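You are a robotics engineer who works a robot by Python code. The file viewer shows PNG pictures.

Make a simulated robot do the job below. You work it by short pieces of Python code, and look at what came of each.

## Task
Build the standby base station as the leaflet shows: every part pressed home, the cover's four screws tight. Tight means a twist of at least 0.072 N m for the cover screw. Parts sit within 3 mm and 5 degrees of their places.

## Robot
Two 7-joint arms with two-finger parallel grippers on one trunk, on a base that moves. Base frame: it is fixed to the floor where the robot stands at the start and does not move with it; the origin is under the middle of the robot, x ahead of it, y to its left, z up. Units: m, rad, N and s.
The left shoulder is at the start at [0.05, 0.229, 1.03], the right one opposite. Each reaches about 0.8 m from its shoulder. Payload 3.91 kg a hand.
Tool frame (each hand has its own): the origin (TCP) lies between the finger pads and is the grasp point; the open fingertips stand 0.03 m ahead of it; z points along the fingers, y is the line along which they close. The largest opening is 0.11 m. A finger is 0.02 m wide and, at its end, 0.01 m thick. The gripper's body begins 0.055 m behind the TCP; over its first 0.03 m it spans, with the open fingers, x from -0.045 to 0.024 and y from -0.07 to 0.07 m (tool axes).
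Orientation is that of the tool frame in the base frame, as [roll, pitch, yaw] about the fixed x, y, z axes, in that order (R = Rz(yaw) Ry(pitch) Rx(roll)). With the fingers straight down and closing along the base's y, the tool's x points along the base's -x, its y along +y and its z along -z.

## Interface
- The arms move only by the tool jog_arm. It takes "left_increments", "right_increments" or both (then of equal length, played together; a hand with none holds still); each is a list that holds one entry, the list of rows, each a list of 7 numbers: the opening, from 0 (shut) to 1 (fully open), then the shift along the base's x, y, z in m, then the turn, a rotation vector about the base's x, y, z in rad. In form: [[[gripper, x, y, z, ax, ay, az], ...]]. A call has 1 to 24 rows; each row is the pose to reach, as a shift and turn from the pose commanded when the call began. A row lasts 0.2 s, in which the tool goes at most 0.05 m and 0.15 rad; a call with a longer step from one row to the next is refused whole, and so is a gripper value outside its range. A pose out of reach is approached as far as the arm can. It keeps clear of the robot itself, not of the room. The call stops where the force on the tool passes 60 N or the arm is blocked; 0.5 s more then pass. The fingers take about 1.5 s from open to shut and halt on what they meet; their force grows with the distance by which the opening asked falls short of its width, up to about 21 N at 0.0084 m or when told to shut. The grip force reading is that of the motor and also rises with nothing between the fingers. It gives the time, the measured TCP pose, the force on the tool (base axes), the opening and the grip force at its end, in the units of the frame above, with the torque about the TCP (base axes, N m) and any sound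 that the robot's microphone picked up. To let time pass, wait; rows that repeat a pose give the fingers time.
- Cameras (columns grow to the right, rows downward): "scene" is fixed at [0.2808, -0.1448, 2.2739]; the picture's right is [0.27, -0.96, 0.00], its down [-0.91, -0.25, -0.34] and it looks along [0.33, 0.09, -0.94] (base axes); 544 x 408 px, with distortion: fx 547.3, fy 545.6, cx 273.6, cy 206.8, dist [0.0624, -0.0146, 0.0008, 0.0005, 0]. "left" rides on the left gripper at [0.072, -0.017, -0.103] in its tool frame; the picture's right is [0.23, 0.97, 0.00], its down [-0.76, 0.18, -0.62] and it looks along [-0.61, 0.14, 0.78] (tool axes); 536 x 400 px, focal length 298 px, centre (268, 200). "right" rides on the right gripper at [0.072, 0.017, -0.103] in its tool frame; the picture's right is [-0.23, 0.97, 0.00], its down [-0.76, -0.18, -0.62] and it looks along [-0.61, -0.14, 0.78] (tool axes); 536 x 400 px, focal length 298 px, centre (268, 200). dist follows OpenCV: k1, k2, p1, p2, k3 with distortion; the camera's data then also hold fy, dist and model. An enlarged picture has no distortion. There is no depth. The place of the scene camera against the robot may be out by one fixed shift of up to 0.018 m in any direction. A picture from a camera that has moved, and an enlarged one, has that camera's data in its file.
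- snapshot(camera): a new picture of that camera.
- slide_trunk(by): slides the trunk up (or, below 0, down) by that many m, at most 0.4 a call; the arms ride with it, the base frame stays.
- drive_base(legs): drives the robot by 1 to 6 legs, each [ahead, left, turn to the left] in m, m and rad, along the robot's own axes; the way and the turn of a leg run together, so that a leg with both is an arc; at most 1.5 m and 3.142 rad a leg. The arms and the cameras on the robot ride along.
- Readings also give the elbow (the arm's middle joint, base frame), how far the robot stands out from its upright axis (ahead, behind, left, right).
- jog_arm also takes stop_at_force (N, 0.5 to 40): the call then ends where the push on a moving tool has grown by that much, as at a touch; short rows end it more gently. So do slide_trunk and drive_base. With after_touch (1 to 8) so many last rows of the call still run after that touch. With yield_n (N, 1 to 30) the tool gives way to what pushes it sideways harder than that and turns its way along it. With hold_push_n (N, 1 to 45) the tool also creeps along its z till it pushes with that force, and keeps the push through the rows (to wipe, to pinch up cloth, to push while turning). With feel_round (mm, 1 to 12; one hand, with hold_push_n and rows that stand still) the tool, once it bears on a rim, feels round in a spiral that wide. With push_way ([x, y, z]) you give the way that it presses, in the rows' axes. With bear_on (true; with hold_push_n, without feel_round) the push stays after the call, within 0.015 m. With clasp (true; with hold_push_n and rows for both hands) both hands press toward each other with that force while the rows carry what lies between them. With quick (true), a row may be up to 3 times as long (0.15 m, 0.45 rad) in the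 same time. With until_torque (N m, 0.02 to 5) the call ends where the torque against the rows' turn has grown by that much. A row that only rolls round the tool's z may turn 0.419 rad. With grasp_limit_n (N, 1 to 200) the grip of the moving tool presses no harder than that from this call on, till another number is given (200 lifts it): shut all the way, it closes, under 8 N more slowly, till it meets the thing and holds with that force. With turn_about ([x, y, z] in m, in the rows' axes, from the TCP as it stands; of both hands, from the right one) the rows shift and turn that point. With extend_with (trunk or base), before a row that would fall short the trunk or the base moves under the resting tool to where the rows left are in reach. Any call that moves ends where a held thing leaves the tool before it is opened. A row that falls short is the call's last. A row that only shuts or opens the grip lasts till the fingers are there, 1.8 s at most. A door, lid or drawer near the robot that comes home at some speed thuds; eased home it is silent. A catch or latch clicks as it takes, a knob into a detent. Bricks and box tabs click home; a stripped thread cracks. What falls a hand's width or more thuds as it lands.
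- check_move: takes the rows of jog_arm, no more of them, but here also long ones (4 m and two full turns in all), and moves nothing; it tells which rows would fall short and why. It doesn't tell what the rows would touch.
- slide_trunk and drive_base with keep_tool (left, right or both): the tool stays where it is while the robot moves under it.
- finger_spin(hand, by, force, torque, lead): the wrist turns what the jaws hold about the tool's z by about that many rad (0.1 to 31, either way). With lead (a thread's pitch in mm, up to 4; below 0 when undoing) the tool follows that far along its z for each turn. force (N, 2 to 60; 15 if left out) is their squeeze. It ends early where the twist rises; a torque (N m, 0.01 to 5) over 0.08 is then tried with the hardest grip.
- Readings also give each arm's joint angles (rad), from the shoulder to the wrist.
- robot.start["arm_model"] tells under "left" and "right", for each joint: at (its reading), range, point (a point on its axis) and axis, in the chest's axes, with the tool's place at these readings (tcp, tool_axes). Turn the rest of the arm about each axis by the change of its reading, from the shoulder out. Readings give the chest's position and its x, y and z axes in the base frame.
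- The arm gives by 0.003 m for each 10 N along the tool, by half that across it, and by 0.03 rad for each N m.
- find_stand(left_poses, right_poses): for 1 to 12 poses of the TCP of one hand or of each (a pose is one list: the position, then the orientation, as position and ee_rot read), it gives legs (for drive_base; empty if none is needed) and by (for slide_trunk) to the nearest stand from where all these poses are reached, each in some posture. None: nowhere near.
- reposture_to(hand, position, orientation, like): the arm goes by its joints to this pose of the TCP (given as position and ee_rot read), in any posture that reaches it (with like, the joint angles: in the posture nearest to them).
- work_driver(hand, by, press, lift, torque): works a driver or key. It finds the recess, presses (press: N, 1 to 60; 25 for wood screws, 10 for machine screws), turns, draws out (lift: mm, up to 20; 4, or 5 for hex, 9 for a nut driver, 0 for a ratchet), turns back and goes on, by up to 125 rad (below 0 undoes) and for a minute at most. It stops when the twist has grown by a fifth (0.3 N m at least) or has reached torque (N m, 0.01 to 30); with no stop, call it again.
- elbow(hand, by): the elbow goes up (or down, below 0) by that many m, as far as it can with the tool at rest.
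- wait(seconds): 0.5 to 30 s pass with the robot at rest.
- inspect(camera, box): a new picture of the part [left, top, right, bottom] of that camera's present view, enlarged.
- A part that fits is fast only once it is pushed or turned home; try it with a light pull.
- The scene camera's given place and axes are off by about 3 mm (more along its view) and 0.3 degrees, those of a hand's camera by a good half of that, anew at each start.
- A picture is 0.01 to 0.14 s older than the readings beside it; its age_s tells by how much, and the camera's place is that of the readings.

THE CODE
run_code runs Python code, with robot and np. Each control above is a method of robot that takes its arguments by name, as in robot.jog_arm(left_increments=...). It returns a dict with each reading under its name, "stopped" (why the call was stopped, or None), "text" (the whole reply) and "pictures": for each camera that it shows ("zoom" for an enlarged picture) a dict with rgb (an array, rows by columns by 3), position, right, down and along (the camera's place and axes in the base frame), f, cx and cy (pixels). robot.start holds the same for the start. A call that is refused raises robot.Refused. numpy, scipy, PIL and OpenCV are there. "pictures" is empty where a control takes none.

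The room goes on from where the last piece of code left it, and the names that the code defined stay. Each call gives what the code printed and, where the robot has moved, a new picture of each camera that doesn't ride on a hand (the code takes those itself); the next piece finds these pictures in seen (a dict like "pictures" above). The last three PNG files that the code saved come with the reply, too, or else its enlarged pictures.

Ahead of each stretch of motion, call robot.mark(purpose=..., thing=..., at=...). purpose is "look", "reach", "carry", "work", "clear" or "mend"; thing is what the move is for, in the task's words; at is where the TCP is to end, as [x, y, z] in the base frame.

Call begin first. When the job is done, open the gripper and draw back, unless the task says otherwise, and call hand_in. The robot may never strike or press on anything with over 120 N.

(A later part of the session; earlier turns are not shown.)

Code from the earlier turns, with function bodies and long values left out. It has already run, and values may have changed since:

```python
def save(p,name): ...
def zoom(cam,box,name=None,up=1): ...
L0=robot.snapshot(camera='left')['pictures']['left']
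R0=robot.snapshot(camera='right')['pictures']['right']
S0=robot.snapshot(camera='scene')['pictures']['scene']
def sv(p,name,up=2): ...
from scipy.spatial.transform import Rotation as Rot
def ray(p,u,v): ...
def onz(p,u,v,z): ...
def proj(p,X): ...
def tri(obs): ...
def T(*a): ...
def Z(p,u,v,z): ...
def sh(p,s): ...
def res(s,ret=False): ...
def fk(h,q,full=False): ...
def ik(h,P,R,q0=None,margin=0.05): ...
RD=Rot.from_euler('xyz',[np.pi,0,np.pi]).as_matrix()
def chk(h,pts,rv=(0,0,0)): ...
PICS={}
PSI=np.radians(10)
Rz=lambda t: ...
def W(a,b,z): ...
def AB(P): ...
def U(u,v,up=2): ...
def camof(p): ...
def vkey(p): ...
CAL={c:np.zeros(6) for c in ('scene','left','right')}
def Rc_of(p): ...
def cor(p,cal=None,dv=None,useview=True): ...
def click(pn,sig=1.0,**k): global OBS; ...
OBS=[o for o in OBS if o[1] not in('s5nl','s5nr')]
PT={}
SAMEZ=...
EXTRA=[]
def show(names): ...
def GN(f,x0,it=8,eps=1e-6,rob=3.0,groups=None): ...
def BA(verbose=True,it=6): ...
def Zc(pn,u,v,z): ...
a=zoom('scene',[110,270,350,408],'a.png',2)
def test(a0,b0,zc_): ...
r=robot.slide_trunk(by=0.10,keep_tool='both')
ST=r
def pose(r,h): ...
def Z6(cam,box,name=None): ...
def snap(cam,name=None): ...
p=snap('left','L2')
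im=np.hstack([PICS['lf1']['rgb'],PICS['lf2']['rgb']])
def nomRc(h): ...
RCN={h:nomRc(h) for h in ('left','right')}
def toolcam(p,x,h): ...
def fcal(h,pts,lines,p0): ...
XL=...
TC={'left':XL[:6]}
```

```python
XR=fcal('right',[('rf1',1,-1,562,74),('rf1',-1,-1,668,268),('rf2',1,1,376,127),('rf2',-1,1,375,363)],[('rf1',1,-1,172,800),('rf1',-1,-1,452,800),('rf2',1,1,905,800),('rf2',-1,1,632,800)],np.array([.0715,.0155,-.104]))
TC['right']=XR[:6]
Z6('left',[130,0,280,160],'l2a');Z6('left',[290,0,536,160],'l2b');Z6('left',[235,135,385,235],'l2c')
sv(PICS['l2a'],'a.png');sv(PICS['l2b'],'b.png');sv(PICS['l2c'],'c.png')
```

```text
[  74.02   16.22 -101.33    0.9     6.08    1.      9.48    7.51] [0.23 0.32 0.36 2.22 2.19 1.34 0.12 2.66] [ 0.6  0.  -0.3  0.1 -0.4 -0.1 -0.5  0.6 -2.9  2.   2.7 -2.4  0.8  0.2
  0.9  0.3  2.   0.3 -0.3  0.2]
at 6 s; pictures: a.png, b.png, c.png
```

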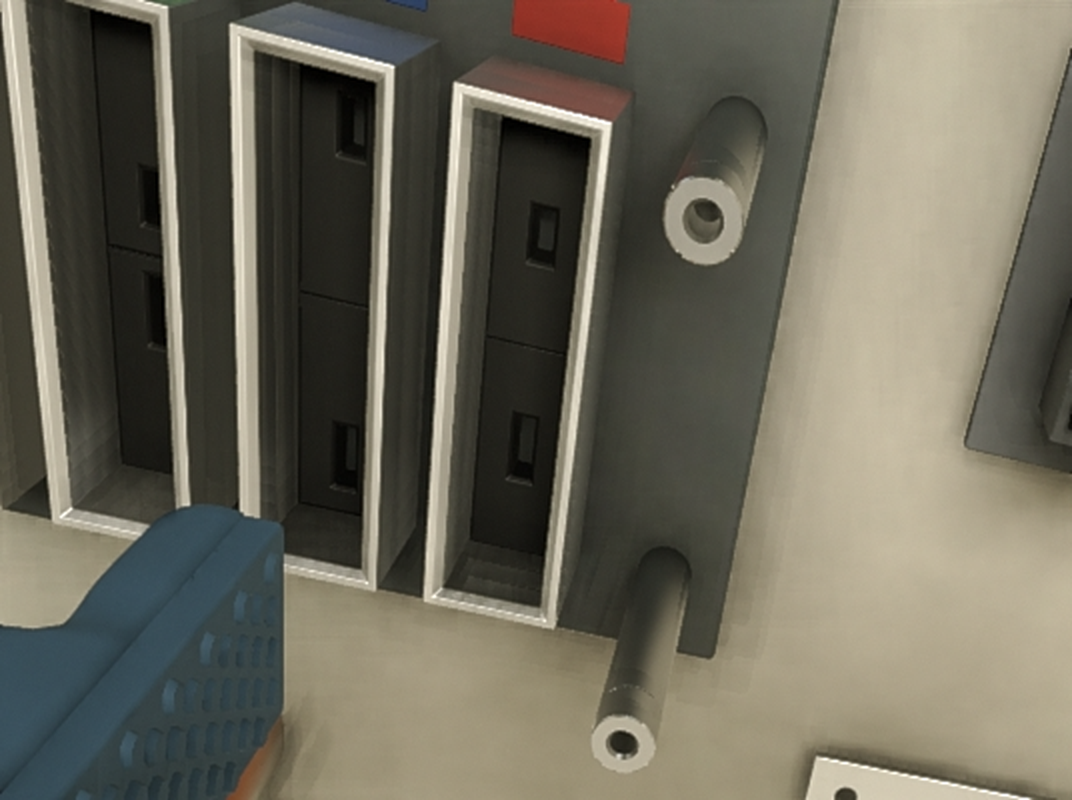

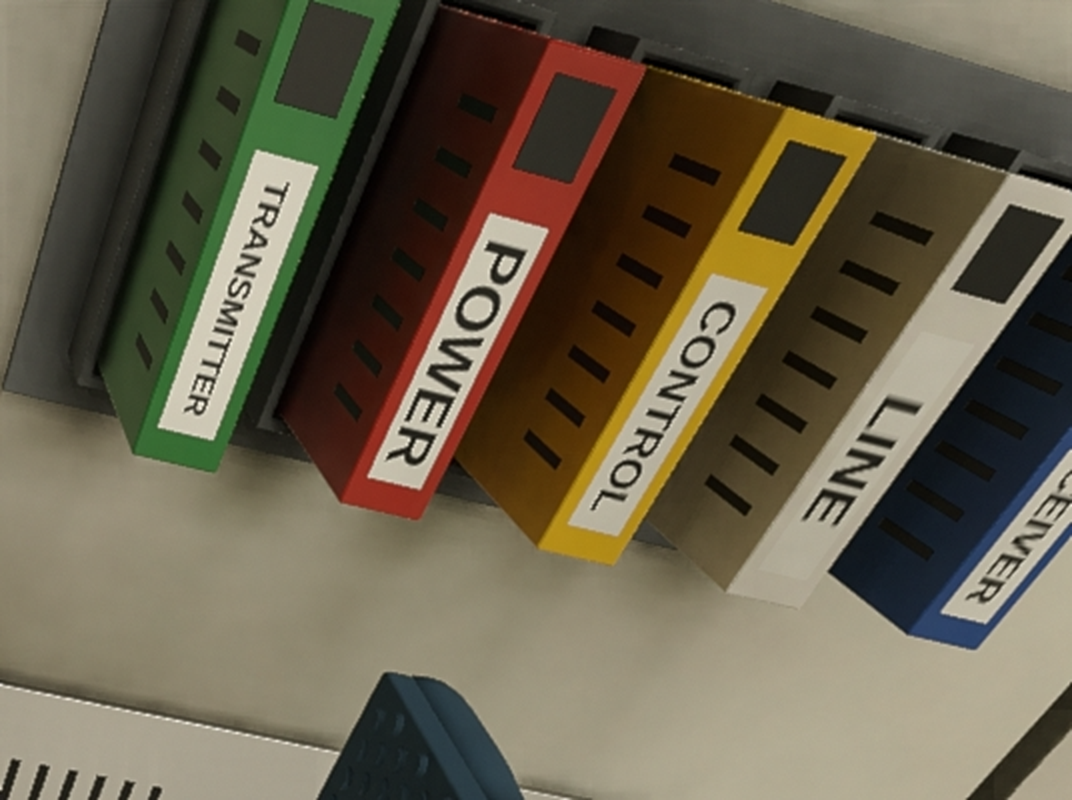

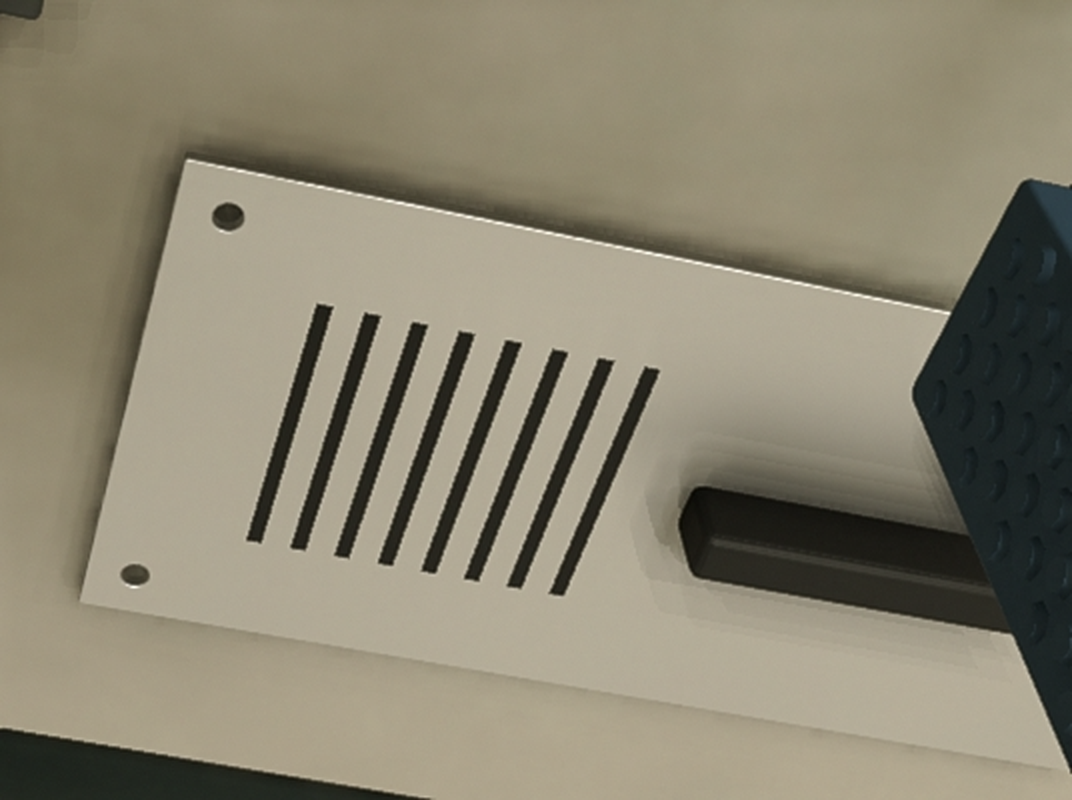

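```python
st1={'left_position':[0.5902,0.193,1.0806],'left_ee_rot':[3.141,-0.001,-2.967],'right_position':[0.7459,-0.2368,1.0964],'right_ee_rot':[-3.141,-0.001,-2.968]}
st0={k:robot.start[k] for k in st1}
for n,p in PICS.items():
    if p['cam']!='scene' and 'st' not in p:
        p['st']=st0 if p['position'][0]<0.4 else st1
click('l2a',0.8,s1nl=(613,122),s1nr=(455,81),s1fl=(555,629),s1fr=(424,601),s2nl=(396,65),s2nr=(230,23),s2fl=(376,590),s3fr=(51,524),pNL=(703,220),pFL=(623,743),rkFR=(965,447))
click('l2b',0.8,gfr=(134,454),gfl=(216,473),rfr=(341,502),rfl=(419,520),rnr=(551,40),rnl=(645,64),ynr=(785,107),ynl=(876,132),yfr=(537,548),yfl=(612,565),gq=(324,61),rq=(564,130),yq=(791,194),wq=(1007,255),wnr=(1007,171),wfr=(726,591),wfl=(799,608),bfr=(908,635),bfl=(976,650))
click('zm',0.8,ynr=(467,513),yfl=(458,195),yq=(440,464),wq=(257,448),bq=(77,431),wnr=(287,497),wnl=(214,490),wfr=(349,183),wfl=(281,178),bnr=(105,478),bnl=(33,471),bfr=(172,167),bfl=(104,162))
click('l2c',0.8,hNR=(228,216),hFR=(135,574));click('zc',0.8,hFL=(144,252),hFR=(998,324),hNR=(959,567),hNL=(87,492))
SAMEZ[4]=[c+k for c in 'grywb' for k in('nr','nl','fr','fl','q')];SAMEZ.append(['hNR','hFR','hNL','hFL'])
FOBS=[('lf1',1,-1,641,109),('lf1',-1,-1,641,383),('lf2',1,1,494,94),('lf2',-1,1,387,297),('rf1',1,-1,562,74),('rf1',-1,-1,668,268),('rf2',1,1,376,127),('rf2',-1,1,375,363)]
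TC={'left':XL[:6].copy(),'right':XR[:6].copy()}
NOM={'left':np.r_[.0723,-.0172,-.1037,0,0,0],'right':np.r_[.0715,.0155,-.104,0,0,0]}
TV={};FW=[0.0097]
def toolpose(p,dv=None):
    P,R=pose(p['st'],p['cam'])
    if dv is None: dv=TV.get(vkey(p))
    if dv is None: # mean of the two readings
        Rc=Rc_of(p);R2=Rc@(RCN[p['cam']]@Rot.from_rotvec(NOM[p['cam']][3:]).as_matrix()).T
        R=Rot.from_matrix([R,R2]).mean().as_matrix();P=0.6*P+0.4*(p['position']-R@NOM[p['cam']][:3]);return P,R
    return P+dv[:3],Rot.from_rotvec(dv[3:]).as_matrix()@R
def camat(p,P,R):
    h=p['cam'];Rc=R@RCN[h]@Rot.from_rotvec(TC[h][3:]).as_matrix();q=dict(p)
    q.update(position=P+R@TC[h][:3],right=Rc[:,0],down=Rc[:,1],along=Rc[:,2]);return q
def cor(p):
    if p['cam']=='scene':
        R=Rc_of(p);c=CAL['scene'];R2=R@Rot.from_rotvec(c[3:]).as_matrix();q=dict(p);q.update(position=p['position']+R@c[:3],right=R2[:,0],down=R2[:,1],along=R2[:,2]);return q
    return camat(p,*toolpose(p))
def BA(verbose=True,it=5):
    names=sorted({o[1] for o in OBS});ni={n:i for i,n in enumerate(names)}
    vp={}
    for o in OBS:
        if PICS[o[0]]['cam']!='scene': vp.setdefault(vkey(PICS[o[0]]),PICS[o[0]])
    keys=list(vp);ki={k:i for i,k in enumerate(keys)};nk=len(keys);H=['left','right'];X0=[]
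    for n in names:
        if n not in PT:
            ob=[o for o in OBS if o[1]==n]
            if len({vkey(PICS[o[0]]) for o in ob})>1: PT[n]=tri([(cor(PICS[o[0]]),o[2],o[3]) for o in ob])[0]
            else: PT[n]=onz(cor(PICS[ob[0][0]]),ob[0][2],ob[0][3],0.83)
        X0.append(PT[n])
    x0=np.r_[CAL['scene'],TC['left'],TC['right'],NOM['left'],NOM['right'],FW[0],np.concatenate([TV.get(k,np.zeros(6)) for k in keys]),np.ravel(X0)]
    hi=np.array([H.index(k[0]) for k in keys]);P0=np.array([pose(vp[k]['st'],k[0])[0] for k in keys]);R0_=np.array([pose(vp[k]['st'],k[0])[1] for k in keys])
    CP=np.array([vp[k]['position'] for k in keys]);CR=np.array([Rc_of(vp[k]) for k in keys]);RN=np.array([RCN[h] for h in H])
    vi=np.array([ki.get(vkey(PICS[o[0]]),nk) for o in OBS]);pi=np.array([ni[o[1]] for o in OBS]);uv=np.array([o[2:4] for o in OBS]);sg=np.array([o[4] for o in OBS])
    ff=np.array([PICS[o[0]]['f'] for o in OBS]);cc=np.array([[PICS[o[0]]['cx'],PICS[o[0]]['cy']] for o in OBS])
    RS=Rc_of(S0);PS=S0['position']
    fh=np.array([H.index(PICS[o[0]]['cam']) for o in FOBS]);fs=np.array([o[1:3] for o in FOBS]);fuv=np.array([U(*o[3:5]) for o in FOBS]);fw=np.array([o[5] if len(o)>5 else 0.11 for o in FOBS])
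    fff=np.array([PICS[o[0]]['f'] for o in FOBS]);fcc=np.array([[PICS[o[0]]['cx'],PICS[o[0]]['cy']] for o in FOBS])
    gs=[[ni[n] for n in g if n in ni] for g in SAMEZ];gs=[g for g in gs if len(g)>1]
    rv=lambda v:Rot.from_rotvec(v).as_matrix()
    def f(x,det=False):
        cs=x[:6];tc=x[6:18].reshape(2,6);nm=x[18:30].reshape(2,6);dv=x[31:31+6*nk].reshape(-1,6);X=x[31+6*nk:].reshape(-1,3)
        P=P0+dv[:,:3];R=rv(dv[:,3:])@R0_;Rtc=RN@rv(tc[:,3:]);Rnm=RN@rv(nm[:,3:])
        Pc=np.vstack([P+np.einsum('nij,nj->ni',R,tc[hi,:3]),PS+RS@cs[:3]]);Rc=np.concatenate([R@Rtc[hi],(RS@rv(cs[3:]))[None]])
        Y=np.einsum('ni,nij->nj',X[pi]-Pc[vi],Rc[vi]);e=(Y[:,:2]/Y[:,2:]*ff[:,None]+cc-uv)/sg[:,None]
        Yf=np.einsum('ni,nij->nj',np.c_[fs[:,0]*x[30],fs[:,1]*fw/2,np.full(len(fs),.03)]-tc[fh,:3],Rtc[fh]);ef=(Yf[:,:2]/Yf[:,2:]*fff[:,None]+fcc-fuv)/1.5
        if det: return e,ef
        D=np.transpose(CR,(0,2,1))@R@Rnm[hi]
        out=[e.ravel(),ef.ravel(),cs/np.r_[[.012]*3,[.005]*3],(dv/np.r_[[.0008]*3,[.001]*3]).ravel(),((P+np.einsum('nij,nj->ni',R,nm[hi,:3])-CP)/.001).ravel(),
             np.c_[D[:,2,1],D[:,0,2],D[:,1,0]].ravel()/.001,((tc-nm)/np.r_[[.002]*3,[.003]*3]).ravel(),(X[:,2]-0.83)/0.5]
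        for g in gs: out.append((X[g,2]-X[g,2].mean())/0.0002)
        for ex in EXTRA: out.append(np.atleast_1d(ex(lambda n:X[ni[n]])))
        return np.concatenate(out)
    x,r,sd=GN(f,x0,it)
    CAL['scene']=x[:6].copy();TC['left']=x[6:12].copy();TC['right']=x[12:18].copy();NOM['left']=x[18:24].copy();NOM['right']=x[24:30].copy();FW[0]=x[30]
    for k,i in ki.items(): TV[k]=x[31+6*i:37+6*i].copy()
    for n,i in ni.items(): PT[n]=x[31+6*nk+3*i:][:3].copy()
    if verbose:
        print('rms',round(np.sqrt(np.mean(r**2)),2),'scene',np.round(x[:6]*1000,1),'FW',round(x[30]*1000,2))
        for i,c in enumerate(H): print(c,np.round(TC[c]*1000,2),'sd',np.round(sd[6+6*i:12+6*i]*1000,2))
        e,ef=f(x,True);print('bad',[(o[0],o[1],np.round(v,1).tolist()) for o,v in zip(OBS,e) if np.abs(v).max()>2.5],'finger',np.abs(ef).max().round(1))
BA()
for g in SAMEZ: show([n for n in g if n in PT])
print({k[0]+str(k[1]):np.round(v*1000,1).tolist() for k,v in TV.items()})
```

```text
rms 0.35 scene [-8.6 11.   6.1 -1.   2.2 -3.2] FW 9.57
left [  70.54  -16.38 -101.89    0.34   -0.65   -1.57] sd [0.3  0.32 0.29 1.8  1.78 1.22]
right [  73.83   16.68 -101.1     0.52    3.22    0.07] sd [0.33 0.37 0.31 2.08 2.04 1.28]
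bad [] finger 1.0
pFL [848.6  57.1 896.5]; pNL [744.3  57.2 896.5]; pFR [ 848.2 -279.8  896.5]; pNR [ 743.9 -279.4  896.5]; 
f1n [667.5  39.  816.3]; f1f [684.5  39.1 816.3]; f2n [669.9   1.1 816.3]; f2f [681.9   1.  816.3]; f3n [669.8 -37.1 816.3]; f3f [681.9 -37.1 816.3]; f4n [667.3 -75.2 816.3]; f4f [684.4 -75.2 816.3]; r1l [ 678.7 -115.3  816.3]; r1r [ 678.7 -131.4  816.3]; r1n [ 667.8 -123.3  816.3]; r2l [ 678.7 -163.4  816.3]; r2r [ 678.6 -179.4  816.3]; r2n [ 667.5 -171.3  816.3]; 
t1 [731.5  19.1 803.5]; t2 [731.5 -23.1 803.5]; t3 [731.3 -65.3 803.5]; t4 [ 731.6 -107.6  803.5]; t5 [ 731.4 -149.7  803.5]; 
s1nl [741.8  34.5 844.6]; s1nr [741.9   3.4 844.6]; s1fl [850.9  34.1 844.5]; s1fr [851.1   3.5 844.6]; s2nl [741.6  -7.6 844.6]; s2nr [741.8 -38.7 844.6]; s2fl [851.   -8.1 844.6]; s2fr [851.3 -39.  844.6]; s3fr [851.6 -81.7 844.6]; s4nl [742.4 -92.  844.6]; s4nr [ 742.  -122.9  844.6]; s4fl [851.  -92.2 844.6]; s4fr [ 850.8 -123.1  844.6]; s5nl [ 742.5 -133.7  844.6]; s5nr [ 742.2 -164.9  844.6]; s5fl [ 850.6 -134.2  844.6]; s5fr [ 850.  -164.6  844.6]; 
gnr [686.8 149.8 872.7]; gnl [686.4 171.2 872.7]; gfr [786.4 150.1 872.7]; gfl [786.2 171.3 872.7]; gq [700.3 160.8 872.7]; rnr [686.7 203.9 872.7]; rnl [686.2 225.  872.7]; rfr [786.3 204.4 872.7]; rfl [786.1 225.4 872.7]; rq [700.4 215.1 872.7]; ynr [686.3 257.6 872.7]; ynl [686.1 279.2 872.7]; yfr [786.3 258.5 872.7]; yfl [786.  279.4 872.7]; yq [700.4 268.9 872.7]; wnr [686.1 311.2 872.7]; wnl [686.  333.1 872.7]; wfr [786.2 312.5 872.7]; wfl [785.9 333.6 872.7]; wq [700.3 323.3 872.7]; bnr [686.6 365.7 872.7]; bnl [686.7 387.2 872.7]; bfr [786.3 366.9 872.7]; bfl [786.  387.7 872.7]; bq [700.3 377.1 872.7]; 
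rkNR [666.7 128.6 779. ]; rkFR [807. 129. 779.]; trNL [ 657.  -343.3  779. ]; trNR [ 656.8 -603.6  779. ]; trFL [ 827.2 -343.6  779. ]; 
k1 [ 675.3 -219.3  815.3]; k2 [ 675.6 -263.9  815.3]; 
wA [ 801.7 -383.1  796.7]; wB [ 801.7 -428.1  796.7]; wC [ 801.7 -473.1  796.7]; wD [ 801.9 -518.2  796.7]; 
eA [ 738.4 -378.3  821.3]; eB [ 738.5 -436.8  821.3]; 
kA [ 752.5 -484.4  799.8]; kB [ 731.6 -560.2  799.8]; 
hNR [917.4 121.5 781.6]; hFR [1021.7  121.8  781.6]; hNL [916.2 457.9 781.6]; hFL [1020.6  458.2  781.6]; 
{'left0.5208': [-1.0, -0.4, -0.1, -0.3, -0.1, -0.4], 'right0.6731': [0.5, 0.2, -0.7, 0.3, -0.4, 0.6], 'left0.3012': [-0.0, 0.1, 0.3, 0.6, 0.1, 0.9], 'right0.3845': [0.2, 0.2, 0.5, -0.3, 0.5, -0.4], 'left0.6604': [0.5, -0.5, 0.8, -0.3, -0.2, -0.6]}
at 6 s; pictures: none, as the robot has not moved
```

```python
from scipy.spatial.transform import Slerp
def RH(yaw=0.0,tilt=0.0,roll=0.0):
    # fingers down, closing along the table's b; yaw about z (deg), tilt: fingers point forward (deg)
    return Rz(PSI+np.radians(yaw))@Rot.from_euler('y',-np.radians(tilt)).as_matrix()@Rot.from_euler('x',np.radians(roll)).as_matrix()@RD
CMD={'left':list(toolpose(PICS['L2'])),'right':list(toolpose(PICS['R2']))};GR={'left':1.0,'right':1.0}
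def plan(h,wps,g=None,blend=0.03,vmax=0.042,acc=0.016,gspan=(0,1),wmax=0.13,start=None):
    # wps: list of (P,R or None); gives absolute rows (g,P,R) on a rounded path with eased ends
    P0,R0=start or CMD[h];Ps=[np.array(P0)];Rs=[R0]
    for w in wps:
        Ps.append(np.array(w[0],float));Rs.append(Rs[-1] if w[1] is None else w[1])
    n=len(Ps)-1;Ps=np.array(Ps);sl=Slerp(np.arange(n+1),Rot.from_matrix(Rs))
    L=np.maximum(np.linalg.norm(np.diff(Ps,axis=0),axis=1),1e-9);bl=np.broadcast_to(blend,(max(n-1,1),))
    ts=np.linspace(0,n,400*n+1);i=np.minimum(ts.astype(int),n-1);X=Ps[i]+(Ps[i+1]-Ps[i])*(ts-i)[:,None]
    for k in range(1,n):
        b0=min(bl[k-1],L[k-1]*(0.5 if k>1 else 0.9));b1=min(bl[k-1],L[k]*(0.5 if k<n-1 else 0.9));t0=k-b0/L[k-1];t1=k+b1/L[k]
        A=Ps[k]+(Ps[k-1]-Ps[k])*b0/L[k-1];B=Ps[k]+(Ps[k+1]-Ps[k])*b1/L[k];m=(ts>t0)&(ts<t1);u=((ts[m]-t0)/(t1-t0))[:,None]
        X[m]=(1-u)**2*A+2*u*(1-u)*Ps[k]+u*u*B
    Q=sl(ts);ds=np.sqrt(np.sum(np.diff(X,axis=0)**2,1)+((Q[1:]*Q[:-1].inv()).magnitude()*vmax/wmax)**2);s=np.r_[0,np.cumsum(ds)];S=s[-1]
    ta=min(vmax/acc,np.sqrt(S/acc));v=acc*ta;Tt=2*ta+(S-v*ta)/max(v,1e-9);N=max(int(np.ceil(Tt)),1);rows=[]
    g0=GR[h];g=g0 if g is None else g
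    for k in range(1,N+1):
        t=Tt*k/N;d=0.5*acc*t*t if t<ta else (S-0.5*acc*(Tt-t)**2 if t>Tt-ta else 0.5*v*ta+v*(t-ta))
        tt=np.interp(d,s,ts) if k<N else n;u=np.clip((k/N-gspan[0])/(gspan[1]-gspan[0]),0,1)
        rows.append((g0+(g-g0)*u,np.array([np.interp(tt,ts,X[:,j]) for j in range(3)]),sl(tt).as_matrix()))
    return rows
def rel(h,rows):
    P0,R0=CMD[h];return [[float(np.clip(g,0,1)),*map(float,P-P0),*map(float,Rot.from_matrix(R@R0.T).as_rotvec())] for g,P,R in rows]
def brief(r,h):
    P,R=pose(r,h);e=Rot.from_matrix(R@CMD[h][1].T).as_rotvec()
    extra=[l for l in r['text'].split('\n') if not l.startswith(('left_','right_','time','trunk','robot x','stands','chest'))]
    print(h,'abz',np.round(AB(P)*1000,1),'cmd',np.round(AB(CMD[h][0])*1000,1),'rot err',np.round(AB(e)*1000),'F',np.round(AB(r[h+'_force']),1),'T',np.round(AB(r[h+'_ft_torque']),2),'w',r[h+'_gripper_width'],'gf',r[h+'_grasp_force'],'stop',r['stopped'],extra if extra else '')
def run(h,rows,quiet=False,**k):
    global ST
    for i in range(0,len(rows),24):
        ch=rows[i:i+24];r=robot.jog_arm(**{h+'_increments':[rel(h,ch)]},**k);ST=r;GR[h]=ch[-1][0]
        if r['stopped'] or any(x in k for x in('hold_push_n','yield_n')):
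            CMD[h]=[pose(r,h)[0],ch[-1][2] if len(ch)<2 or Rot.from_matrix(ch[-1][2]@CMD[h][1].T).magnitude()<0.02 else pose(r,h)[1]]
            if r['stopped']: break
        else: CMD[h]=[ch[-1][1].copy(),ch[-1][2].copy()]
    if not quiet: brief(r,h)
    return r
def reachable(h,rows):
    idx=np.unique(np.linspace(0,len(rows)-1,min(24,len(rows))).astype(int))
    return robot.check_move(**{h+'_increments':[rel(h,[rows[i] for i in idx])]})['text']
def mark(p,t,P): robot.mark(purpose=p,thing=t,at=[round(float(v),4) for v in P])
def G(w): return w/0.11
RL=RH(0.0)
print(reachable('left',[(0.3,W(*p),RL) for p in [(0.7363,0.2146,0.93),(0.7363,0.2146,0.879),(0.7363,0.2146,1.015),(0.7965,0.019,1.015),(0.7965,0.019,0.89),(0.7965,0.019,1.0),(0.7363,0.377,0.95),(0.7363,0.377,0.879),(0.7363,0.377,1.015),(0.7965,-0.15,1.015),(0.7965,-0.15,0.89),(0.7965,-0.15,1.0),(0.7363,0.16,0.95),(0.7363,0.16,0.879),(0.7363,0.16,1.015)]]))
rows=plan('left',[(W(0.7363,0.2146,0.98),RL),(W(0.7363,0.2146,0.925),RL)],g=G(0.036),blend=0.05);print(len(rows))
mark('reach','red POWER module',W(0.7363,0.2146,0.879))
r=run('left',rows)
snap('left','L3');Z6('left',[170,0,370,150],'l3a');sv(PICS['L3'],'a.png');sv(PICS['l3a'],'b.png')
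```

```text
every row is in reach
8
left abz [735.4 214.6 925.3] cmd [736.3 214.6 925. ] rot err [2. 4. 3.] F [-0.5 -0.3 -0.3] T [ 0.   -0.03  0.02] w 0.0362 gf 0.0 stop None ["left joints allow a turn about the tool's z of: [3.84, -2.094]"]
at 8 s; pictures: scene, a.png, b.png
```

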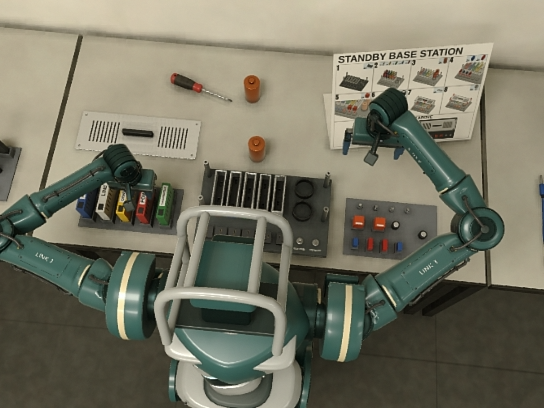

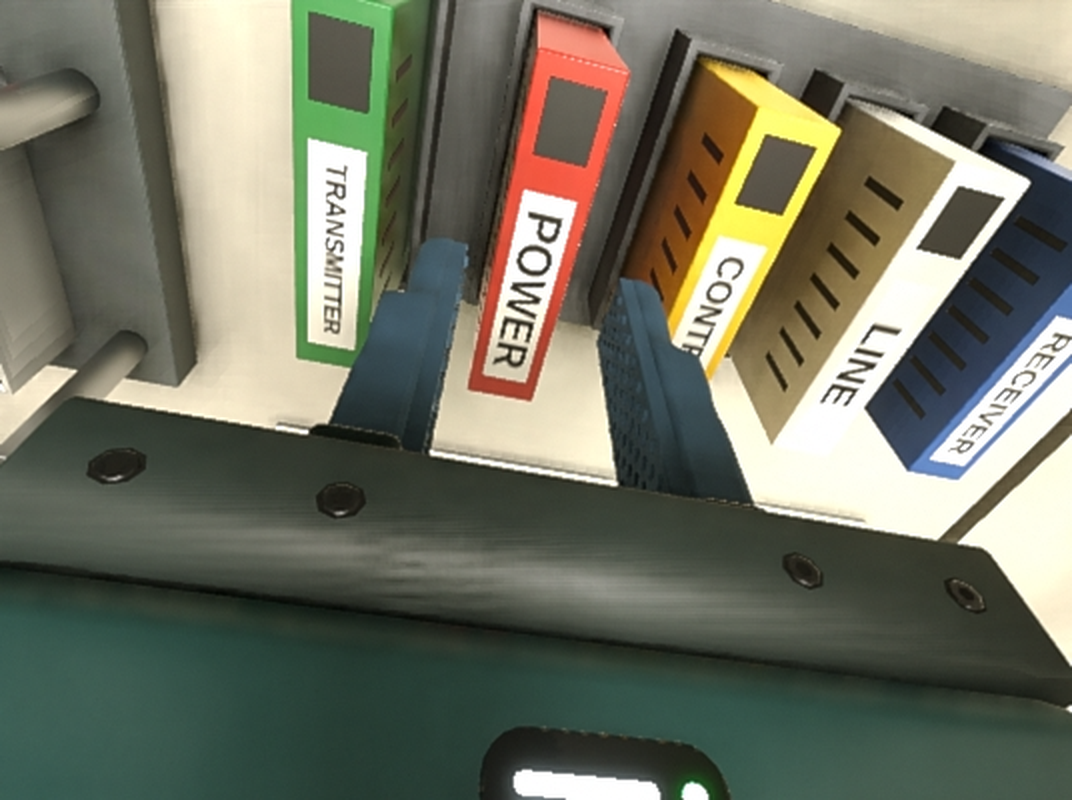

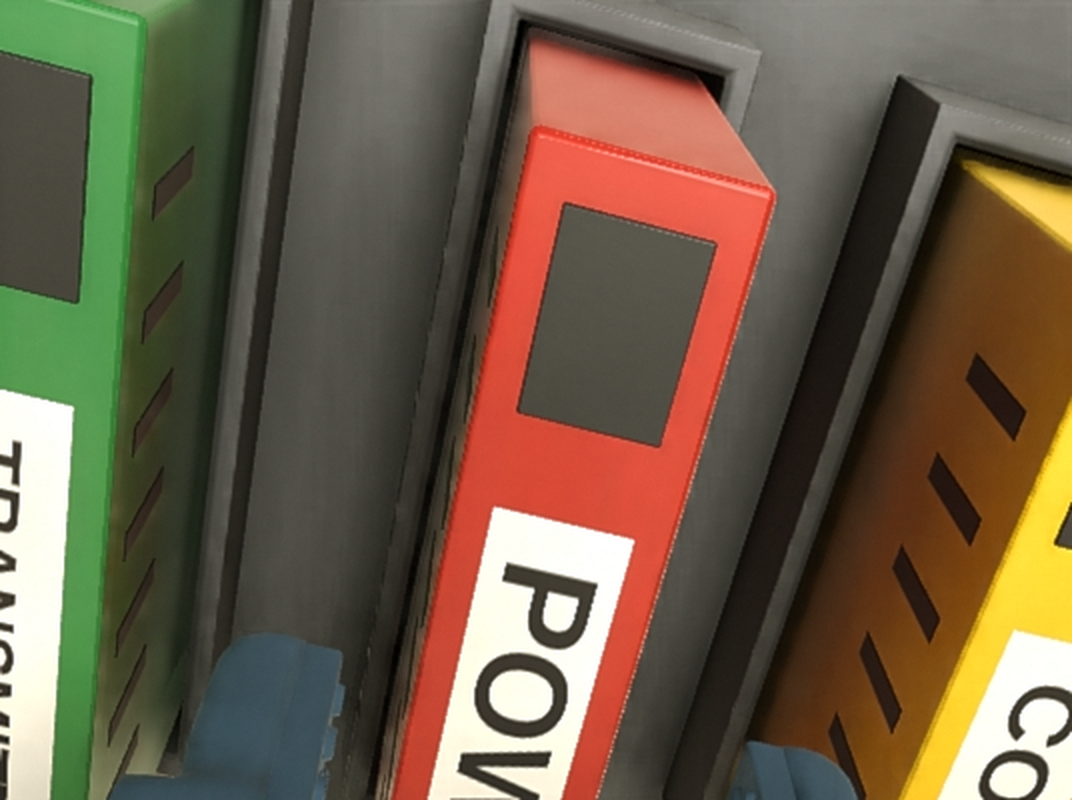

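```python
def quadc(a,b,c,d):
    a,b,c,d=[np.array([*p,1.0]) for p in(a,b,c,d)];x=np.cross(np.cross(a,c),np.cross(b,d));return tuple(x[:2]/x[2])
click('l3a',1.2,rnr=(531,125),rnl=(776,189),rq=quadc((565,202),(717,243),(662,447),(517,411)))
click('L3',0.6,rfl=(532,400),rfr=(469,389),gfr=(297,356),gq=quadc((309,12),(373,26),(369,112),(309,99)),ynr=(753,107),ynl=(840,128),yq=quadc((765,134),(814,146),(782,214),(736,204)),wnr=(953,160),wnl=(1030,181),wq=quadc((959,186),(1002,196),(958,259),(918,249)),bfr=(908,469),bfl=(958,479))
click('l2b',0.8,gq=quadc((311,2),(375,19),(337,119),(274,103)),rq=quadc((556,73),(616,89),(571,184),(513,169)),yq=quadc((790,141),(846,156),(793,246),(738,232)),wq=quadc((1010,205),(1064,219),(1004,304),(953,290)))
BA()
def cen(ns): return np.mean([AB(PT[n]) for n in ns],0)
def modinfo():
    for c in 'rbgyw':
        m=cen([c+k for k in('nr','nl','fr','fl')]);d=cen([c+'fr',c+'fl'])-cen([c+'nr',c+'nl']);w=cen([c+'nl',c+'fl'])-cen([c+'nr',c+'fr'])
        print(c,np.round(m*1000,1),'len',round(d[0]*1000,1),'w',round(w[1]*1000,1),'yaw',round(np.degrees(d[1]/d[0]),2))
modinfo();show(['pNL','pFL','s1nl','s1nr','s1fl','s1fr','rkNR'])
P,R=toolpose(PICS['L3']);print(AB(P)*1000,AB(Rot.from_matrix(R@RL.T).as_rotvec())*1000)
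```

```text
rms 0.39 scene [-8.2 10.3  6.4 -1.6  2.  -3.4] FW 9.57
left [  70.5   -16.36 -101.91    0.64   -0.67   -1.84] sd [0.27 0.28 0.28 1.62 1.52 1.16]
right [  73.8    16.68 -101.12    0.78    3.18   -0.12] sd [0.33 0.36 0.31 2.04 1.98 1.25]
bad [] finger 1.0
r [736.  214.6 872.6] len 99.7 w 21.2 yaw 0.24
b [736.  376.7 872.6] len 99.3 w 21.2 yaw 0.46
g [736.2 160.4 872.6] len 99.5 w 21.3 yaw 0.09
y [735.9 268.4 872.6] len 99.8 w 21.5 yaw 0.43
w [735.8 322.5 872.6] len 99.8 w 21.7 yaw 0.42
pNL [744.   57.  896.5]; pFL [848.3  57.  896.5]; s1nl [741.5  34.4 844.6]; s1nr [741.7   3.3 844.6]; s1fl [850.6  34.  844.5]; s1fr [850.8   3.4 844.6]; rkNR [666.4 128.5 779. ]; 
[735.9551 214.8675 925.3178] [2.0254 4.0199 3.0556]
at 8 s; pictures: none, as the robot has not moved
```

```python
def sync(h,p): CMD[h]=list(toolpose(p))
def grip(h,g,n=1,**k): return run(h,[(g,*CMD[h])]*n,**k)
sync('left',PICS['L3'])
RG=RH(0.2)
rows=plan('left',[(W(0.7360,0.2146,0.879),RG)],g=G(0.032),acc=0.012)
rows+=[(0.0,rows[-1][1],RG)]
r=run('left',rows)
snap('left','L4');Z6('left',[170,0,370,250],'l4a');sv(PICS['L4'],'a.png');sv(PICS['l4a'],'b.png')
```

```text
left abz [735.4 215.6 878.4] cmd [736.  214.6 879. ] rot err [-3. -8. -0.] F [ 1.2  0.3 -0.1] T [-0.03 -0.   -0.03] w 0.0219 gf 20.8 stop None ["left joints allow a turn about the tool's z of: [3.84, -2.094]"]
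at 10 s; pictures: scene, a.png, b.png
```

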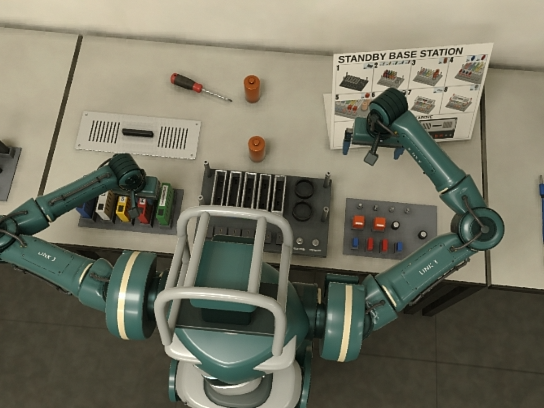

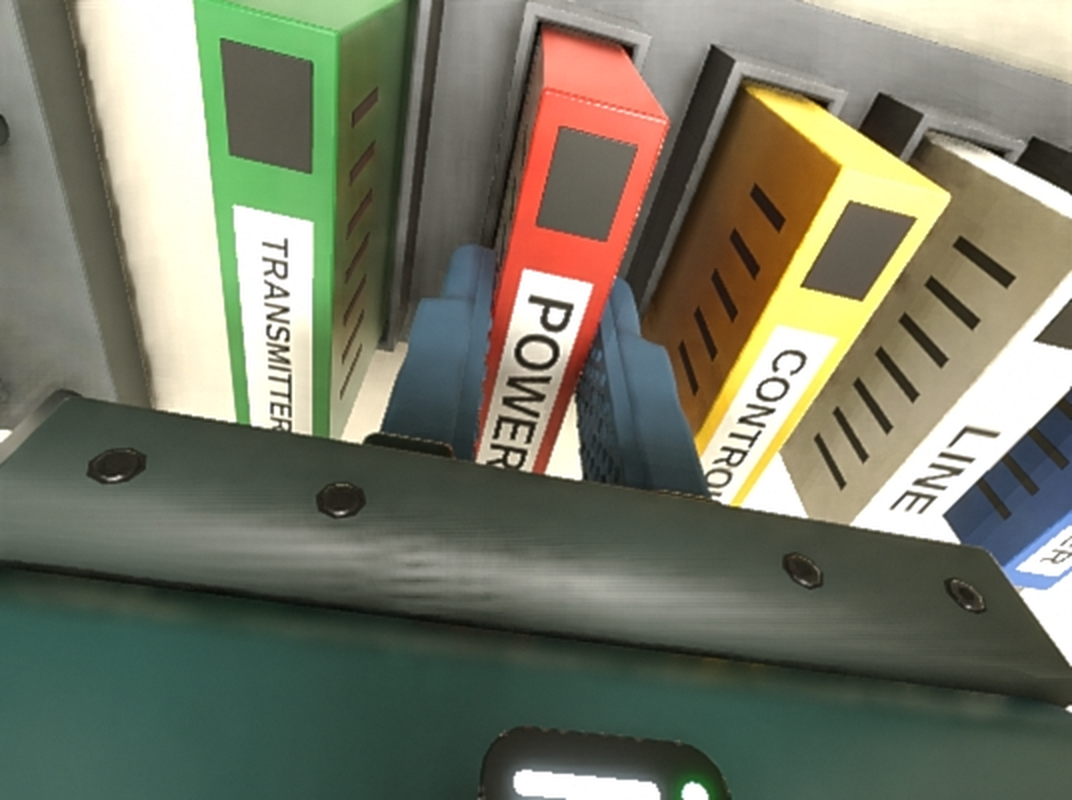

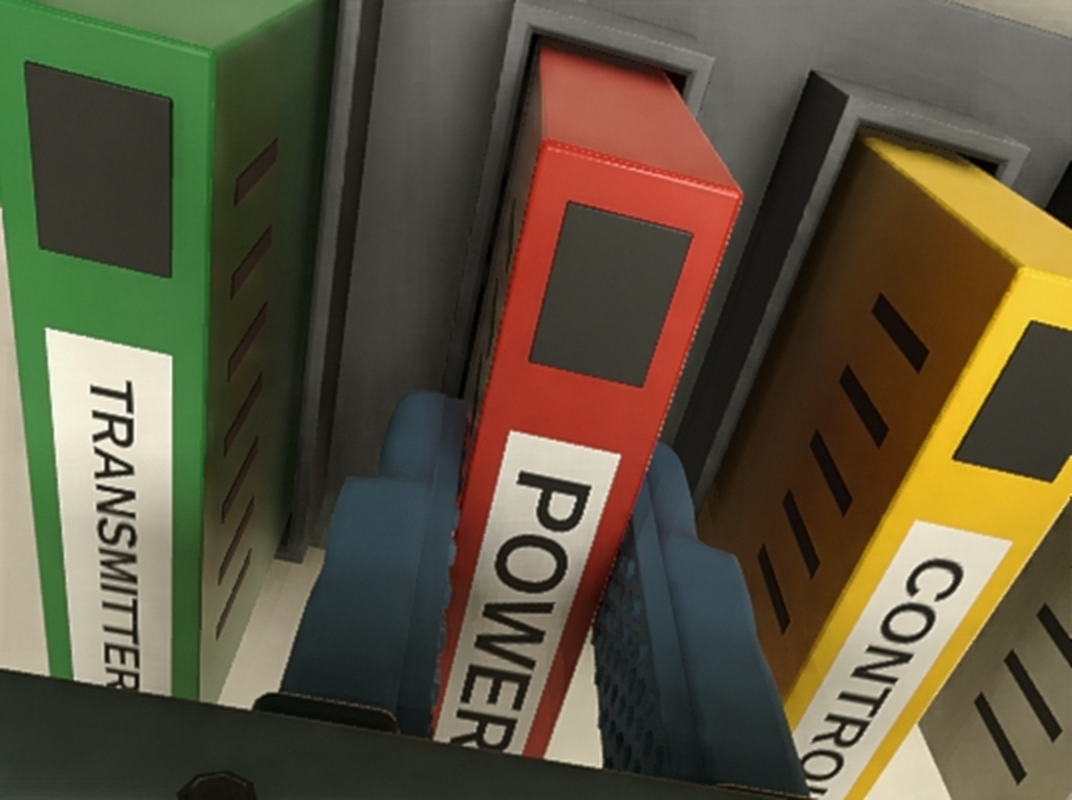

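```python
click('l4a',1.2,gq=quadc((24,61),(173,98),(171,278),(39,248)),gnl=(214,52))
click('L4',0.6,ynr=(841,166),ynl=(951,195),yq=quadc((849,201),(917,217),(862,301),(803,287)))
BA(False)
def intool(p,u,v,z=None,x=None,y=None):
    o,d=ray(toolcam(p,TC[p['cam']],p['cam']),*U(u,v));i,c=(2,z) if z is not None else ((0,x) if x is not None else (1,y));return o+d*(c-o[i])/d[i]
P,R=toolpose(PICS['l4a']);print(AB(P)*1000,AB(Rot.from_matrix(R@RL.T).as_rotvec())*1000)
sq=[(568,201),(693,234),(643,387),(528,360),(509,430),(621,455),(541,140),(743,191)]
Ws=[onz(cor(PICS['l4a']),*U(*s),PT['rq'][2]) for s in sq]
for w in Ws: print(np.round(AB(w)*1000,1),np.round((w-P)@R*1000,1))
mark('carry','red POWER module',W(0.7963,0.019,0.952))
sync('left',PICS['l4a']);Rg=CMD['left'][1];Rs=Rz(np.radians(-0.2))@Rg
rows=plan('left',[(W(0.736,0.2150,0.985),Rg),(W(0.765,0.13,1.015),None),(W(0.7963,0.019,1.012),Rs),(W(0.7960,0.019,0.952),Rs)],blend=[0.03,0.04,0.015]);print(len(rows))
r=run('left',rows)
snap('left','L5');Z6('left',[170,0,370,150],'l5a');sv(PICS['L5'],'a.png');sv(PICS['l5a'],'b.png')
```

```text
[736.2876 214.7884 878.1562] [-3.661  -7.4246  3.4727]
[690.7 208.  872.8] [45.7 -6.6  5. ]
[690.7 221.9 872.8] [45.6  7.2  4.9]
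[708.6 221.9 872.8] [27.7  7.3  5.1]
[708.5 207.9 872.8] [27.8 -6.7  5.1]
[717.7 207.7 872.8] [18.6 -7.   5.2]
[717.7 222.  872.8] [18.6  7.3  5.1]
[685.7 203.9 872.8] [ 50.6 -10.7   5. ]
[685.5 225.5 872.8] [50.8 10.9  4.9]
12
left abz [795.2  16.7 952. ] cmd [796.  19. 952.] rot err [ 1.  4. -2.] F [-0.5  0.4 -1.9] T [-0.    0.04 -0.01] w 0.0219 gf 20.9 stop None ["left joints allow a turn about the tool's z of: [4.189, -1.571]"]
at 12 s; pictures: scene, a.png, b.png
```

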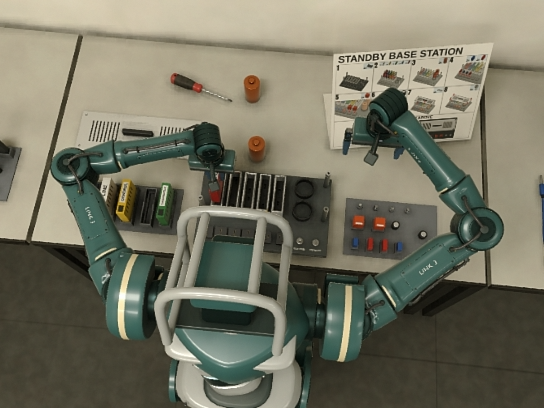

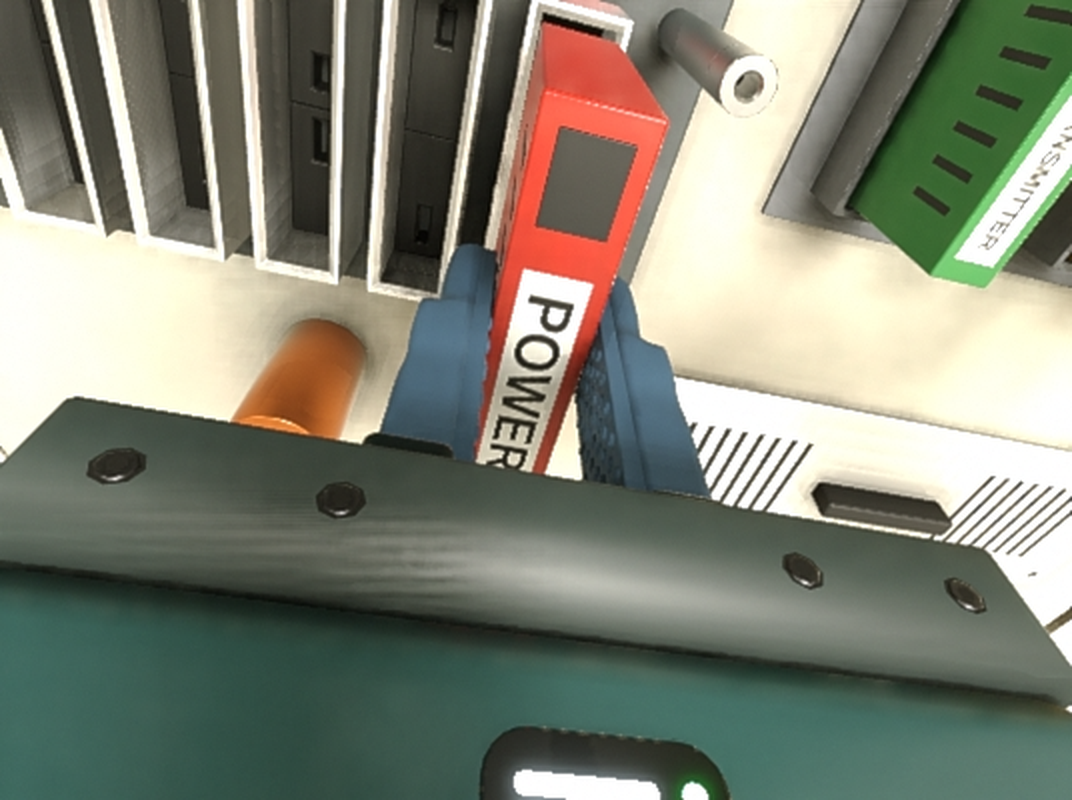

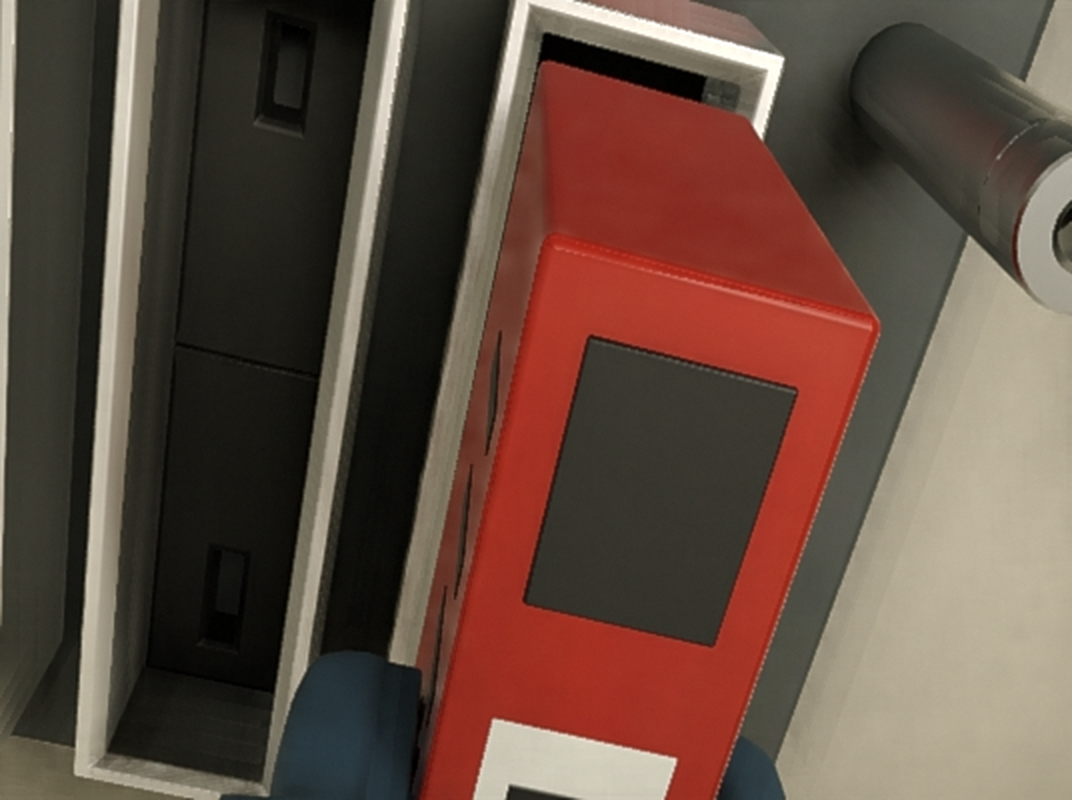

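```python
click('l5a',1.3,s1nl=(785,57),s2fr=(74,777));click('l5a',3,s1nr=(515,-8))
click('L5',0.6,pNL=(749,86),s3fr=(255,267),s3fl=(340,283),s4fl=(226,261),s4fr=(138,244),s5fl=(106,236),rkFR=(762,213),gfr=(928,275),gfl=(987,288))
BA()
P,R=toolpose(PICS['l5a']);print('tool',AB(P)*1000,AB(Rot.from_matrix(R@RL.T).as_rotvec())*1000)
show(['s%d%s'%(i,k) for i in range(1,6) for k in('nl','nr','fl','fr') if 's%d%s'%(i,k) in PT]+['pNL'])
for z in (0.075,0.08,0.085,0.09):
    a_=intool(PICS['l5a'],539,59,z=z);b_=intool(PICS['l5a'],751,114,z=z);print(z,np.round(a_*1000,1),np.round(b_*1000,1),np.round(AB(P+R@(a_+b_)/2)*1000,1))
```

```text
rms 0.44 scene [-8.   9.8  6.2 -2.2  1.8 -3.6] FW 9.56
left [  70.35  -16.47 -101.97    1.5     0.06   -1.4 ] sd [0.26 0.25 0.28 1.47 1.35 1.1 ]
right [  73.7    16.7  -101.17    1.48    3.01   -0.45] sd [0.31 0.34 0.31 1.95 1.88 1.23]
bad [] finger 1.1
tool [795.8344  17.3654 952.8827] [-1.1508 -3.4698 -3.6858]
s1nl [741.1  34.5 844.3]; s1nr [741.4   3.4 844.2]; s1fl [850.2  34.2 844.2]; s1fr [850.4   3.6 844.3]; s2nl [741.   -7.6 844.3]; s2nr [741.2 -38.6 844.3]; s2fl [850.3  -8.  844.2]; s2fr [850.8 -38.9 844.3]; s3fl [849.8 -49.1 844.3]; s3fr [850.7 -81.4 844.3]; s4nl [741.8 -91.9 844.3]; s4nr [ 741.4 -122.9  844.3]; s4fl [850.4 -92.  844.2]; s4fr [ 850.2 -123.2  844.3]; s5nl [ 742.  -133.6  844.3]; s5nr [ 741.6 -164.9  844.3]; s5fl [ 849.8 -134.3  844.3]; s5fr [ 849.4 -164.5  844.3]; pNL [743.5  57.2 896.6]; 
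0.075 [ 52.1 -11.   75. ] [52.4  9.9 75. ] [743.9  16.9 877.7]
0.08 [ 51.5 -10.8  80. ] [51.8 10.7 80. ] [744.4  17.4 872.7]
0.085 [ 51.  -10.7  85. ] [51.3 11.4 85. ] [745.   17.8 867.7]
0.09 [ 50.5 -10.5  90. ] [50.8 12.2 90. ] [745.5  18.3 862.7]
at 12 s; pictures: none, as the robot has not moved
```

```python
sync('left',PICS['l5a']);P,R=CMD['left']
P1=P+W(0.0008,0.0012,-0.012);R1=Rz(0.002)@R
mark('carry','red POWER module',W(0.7966,0.0186,0.899))
rows=plan('left',[(P1,R1),(P1+[0,0,-0.048],R1)],blend=0.003,vmax=0.01,acc=0.01)
r=run('left',rows,stop_at_force=10);print(r['text'])
```

```text
left abz [796.6  19.4 905. ] cmd [796.6  19.4 905. ] rot err [ 1.  0. -0.] F [-0.2 -0.7 -5.2] T [ 0.01 -0.05  0.13] w 0.0219 gf 21.1 stop stopped in row 7 (left hand): the force on the tool changed by as much as was asked; the commanded pose now lies on the row's line, as far along as the tool got ["left joints allow a turn about the tool's z of: [4.189, -1.745]", "stopped in row 7 (left hand): the force on the tool changed by as much as was asked; the commanded pose now lies on the row's line, as far along as the tool got"]
time: 15.1
left_position: [0.7811, 0.1574, 0.905]
left_ee_rot: [-3.141, 0.003, -2.969]
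left_force: [-0.1, -0.7, -5.2]
left_ft_torque: [0.02, -0.05, 0.13]
left_gripper_width: 0.0219
left_grasp_force: 21.1
left_joint angles: [1.496, 0.641, -1.593, 1.918, 1.487, -1.527, 1.283]
left_elbow: [0.6294, 0.4174, 1.1071]
right_position: [0.8851, -0.2145, 1.0948]
right_ee_rot: [3.14, 0.001, -2.97]
right_force: [-0.1, 0.4, -0.2]
right_ft_torque: [0.01, -0.02, -0.03]
right_gripper_width: 0.11
right_grasp_force: 0.1
right_joint angles: [1.976, 0.913, -1.62, 1.689, -1.288, 1.81, -2.335]
right_elbow: [0.7071, -0.4414, 1.2107]
left joints allow a turn about the tool's z of: [4.189, -1.745]
trunk travel left (down, up): [-0.349, 0.154]
robot x, y, heading: [0.3908, -0.028, 0.172]
stands out: [0.502, 0.295, 0.456, 0.526]
chest position: [0.3918, -0.0284, 1.1285]
chest axes: [[0.9854, 0.1702, -0.0003], [-0.1702, 0.9854, -0.0001], [0.0003, 0.0001, 1.0]]
stopped in row 7 (left hand): the force on the tool changed by as much as was asked; the commanded pose now lies on the row's line, as far along as the tool got
at 15 s; pictures: scene
```

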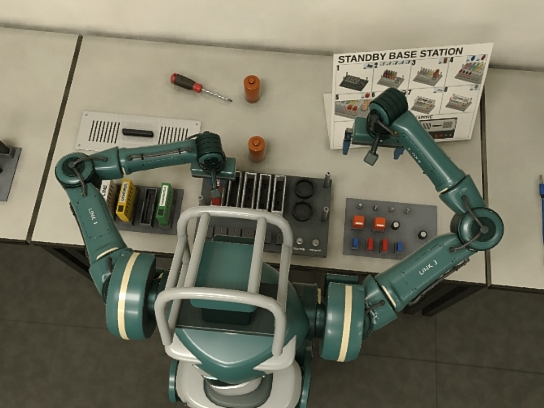

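```python
mark('work','red POWER module',W(0.7966,0.019,0.899))
P,R=CMD['left'];R1=Rz(0.002)@R
r=run('left',[(0.0,P,R1)]*4,hold_push_n=25)
snap('left','L6');Z6('left',[170,0,370,150],'l6a');sv(PICS['L6'],'a.png');sv(PICS['l6a'],'b.png')
```

```text
left abz [797.7  18.5 899.7] cmd [797.7  18.5 899.7] rot err [ 1. -5. -2.] F [-3.1  1.5 20.1] T [0.01 0.12 0.08] w 0.0219 gf 20.8 stop None ["left joints allow a turn about the tool's z of: [4.189, -1.745]", 'heard: snap']
at 16 s; pictures: scene, a.png, b.png
```

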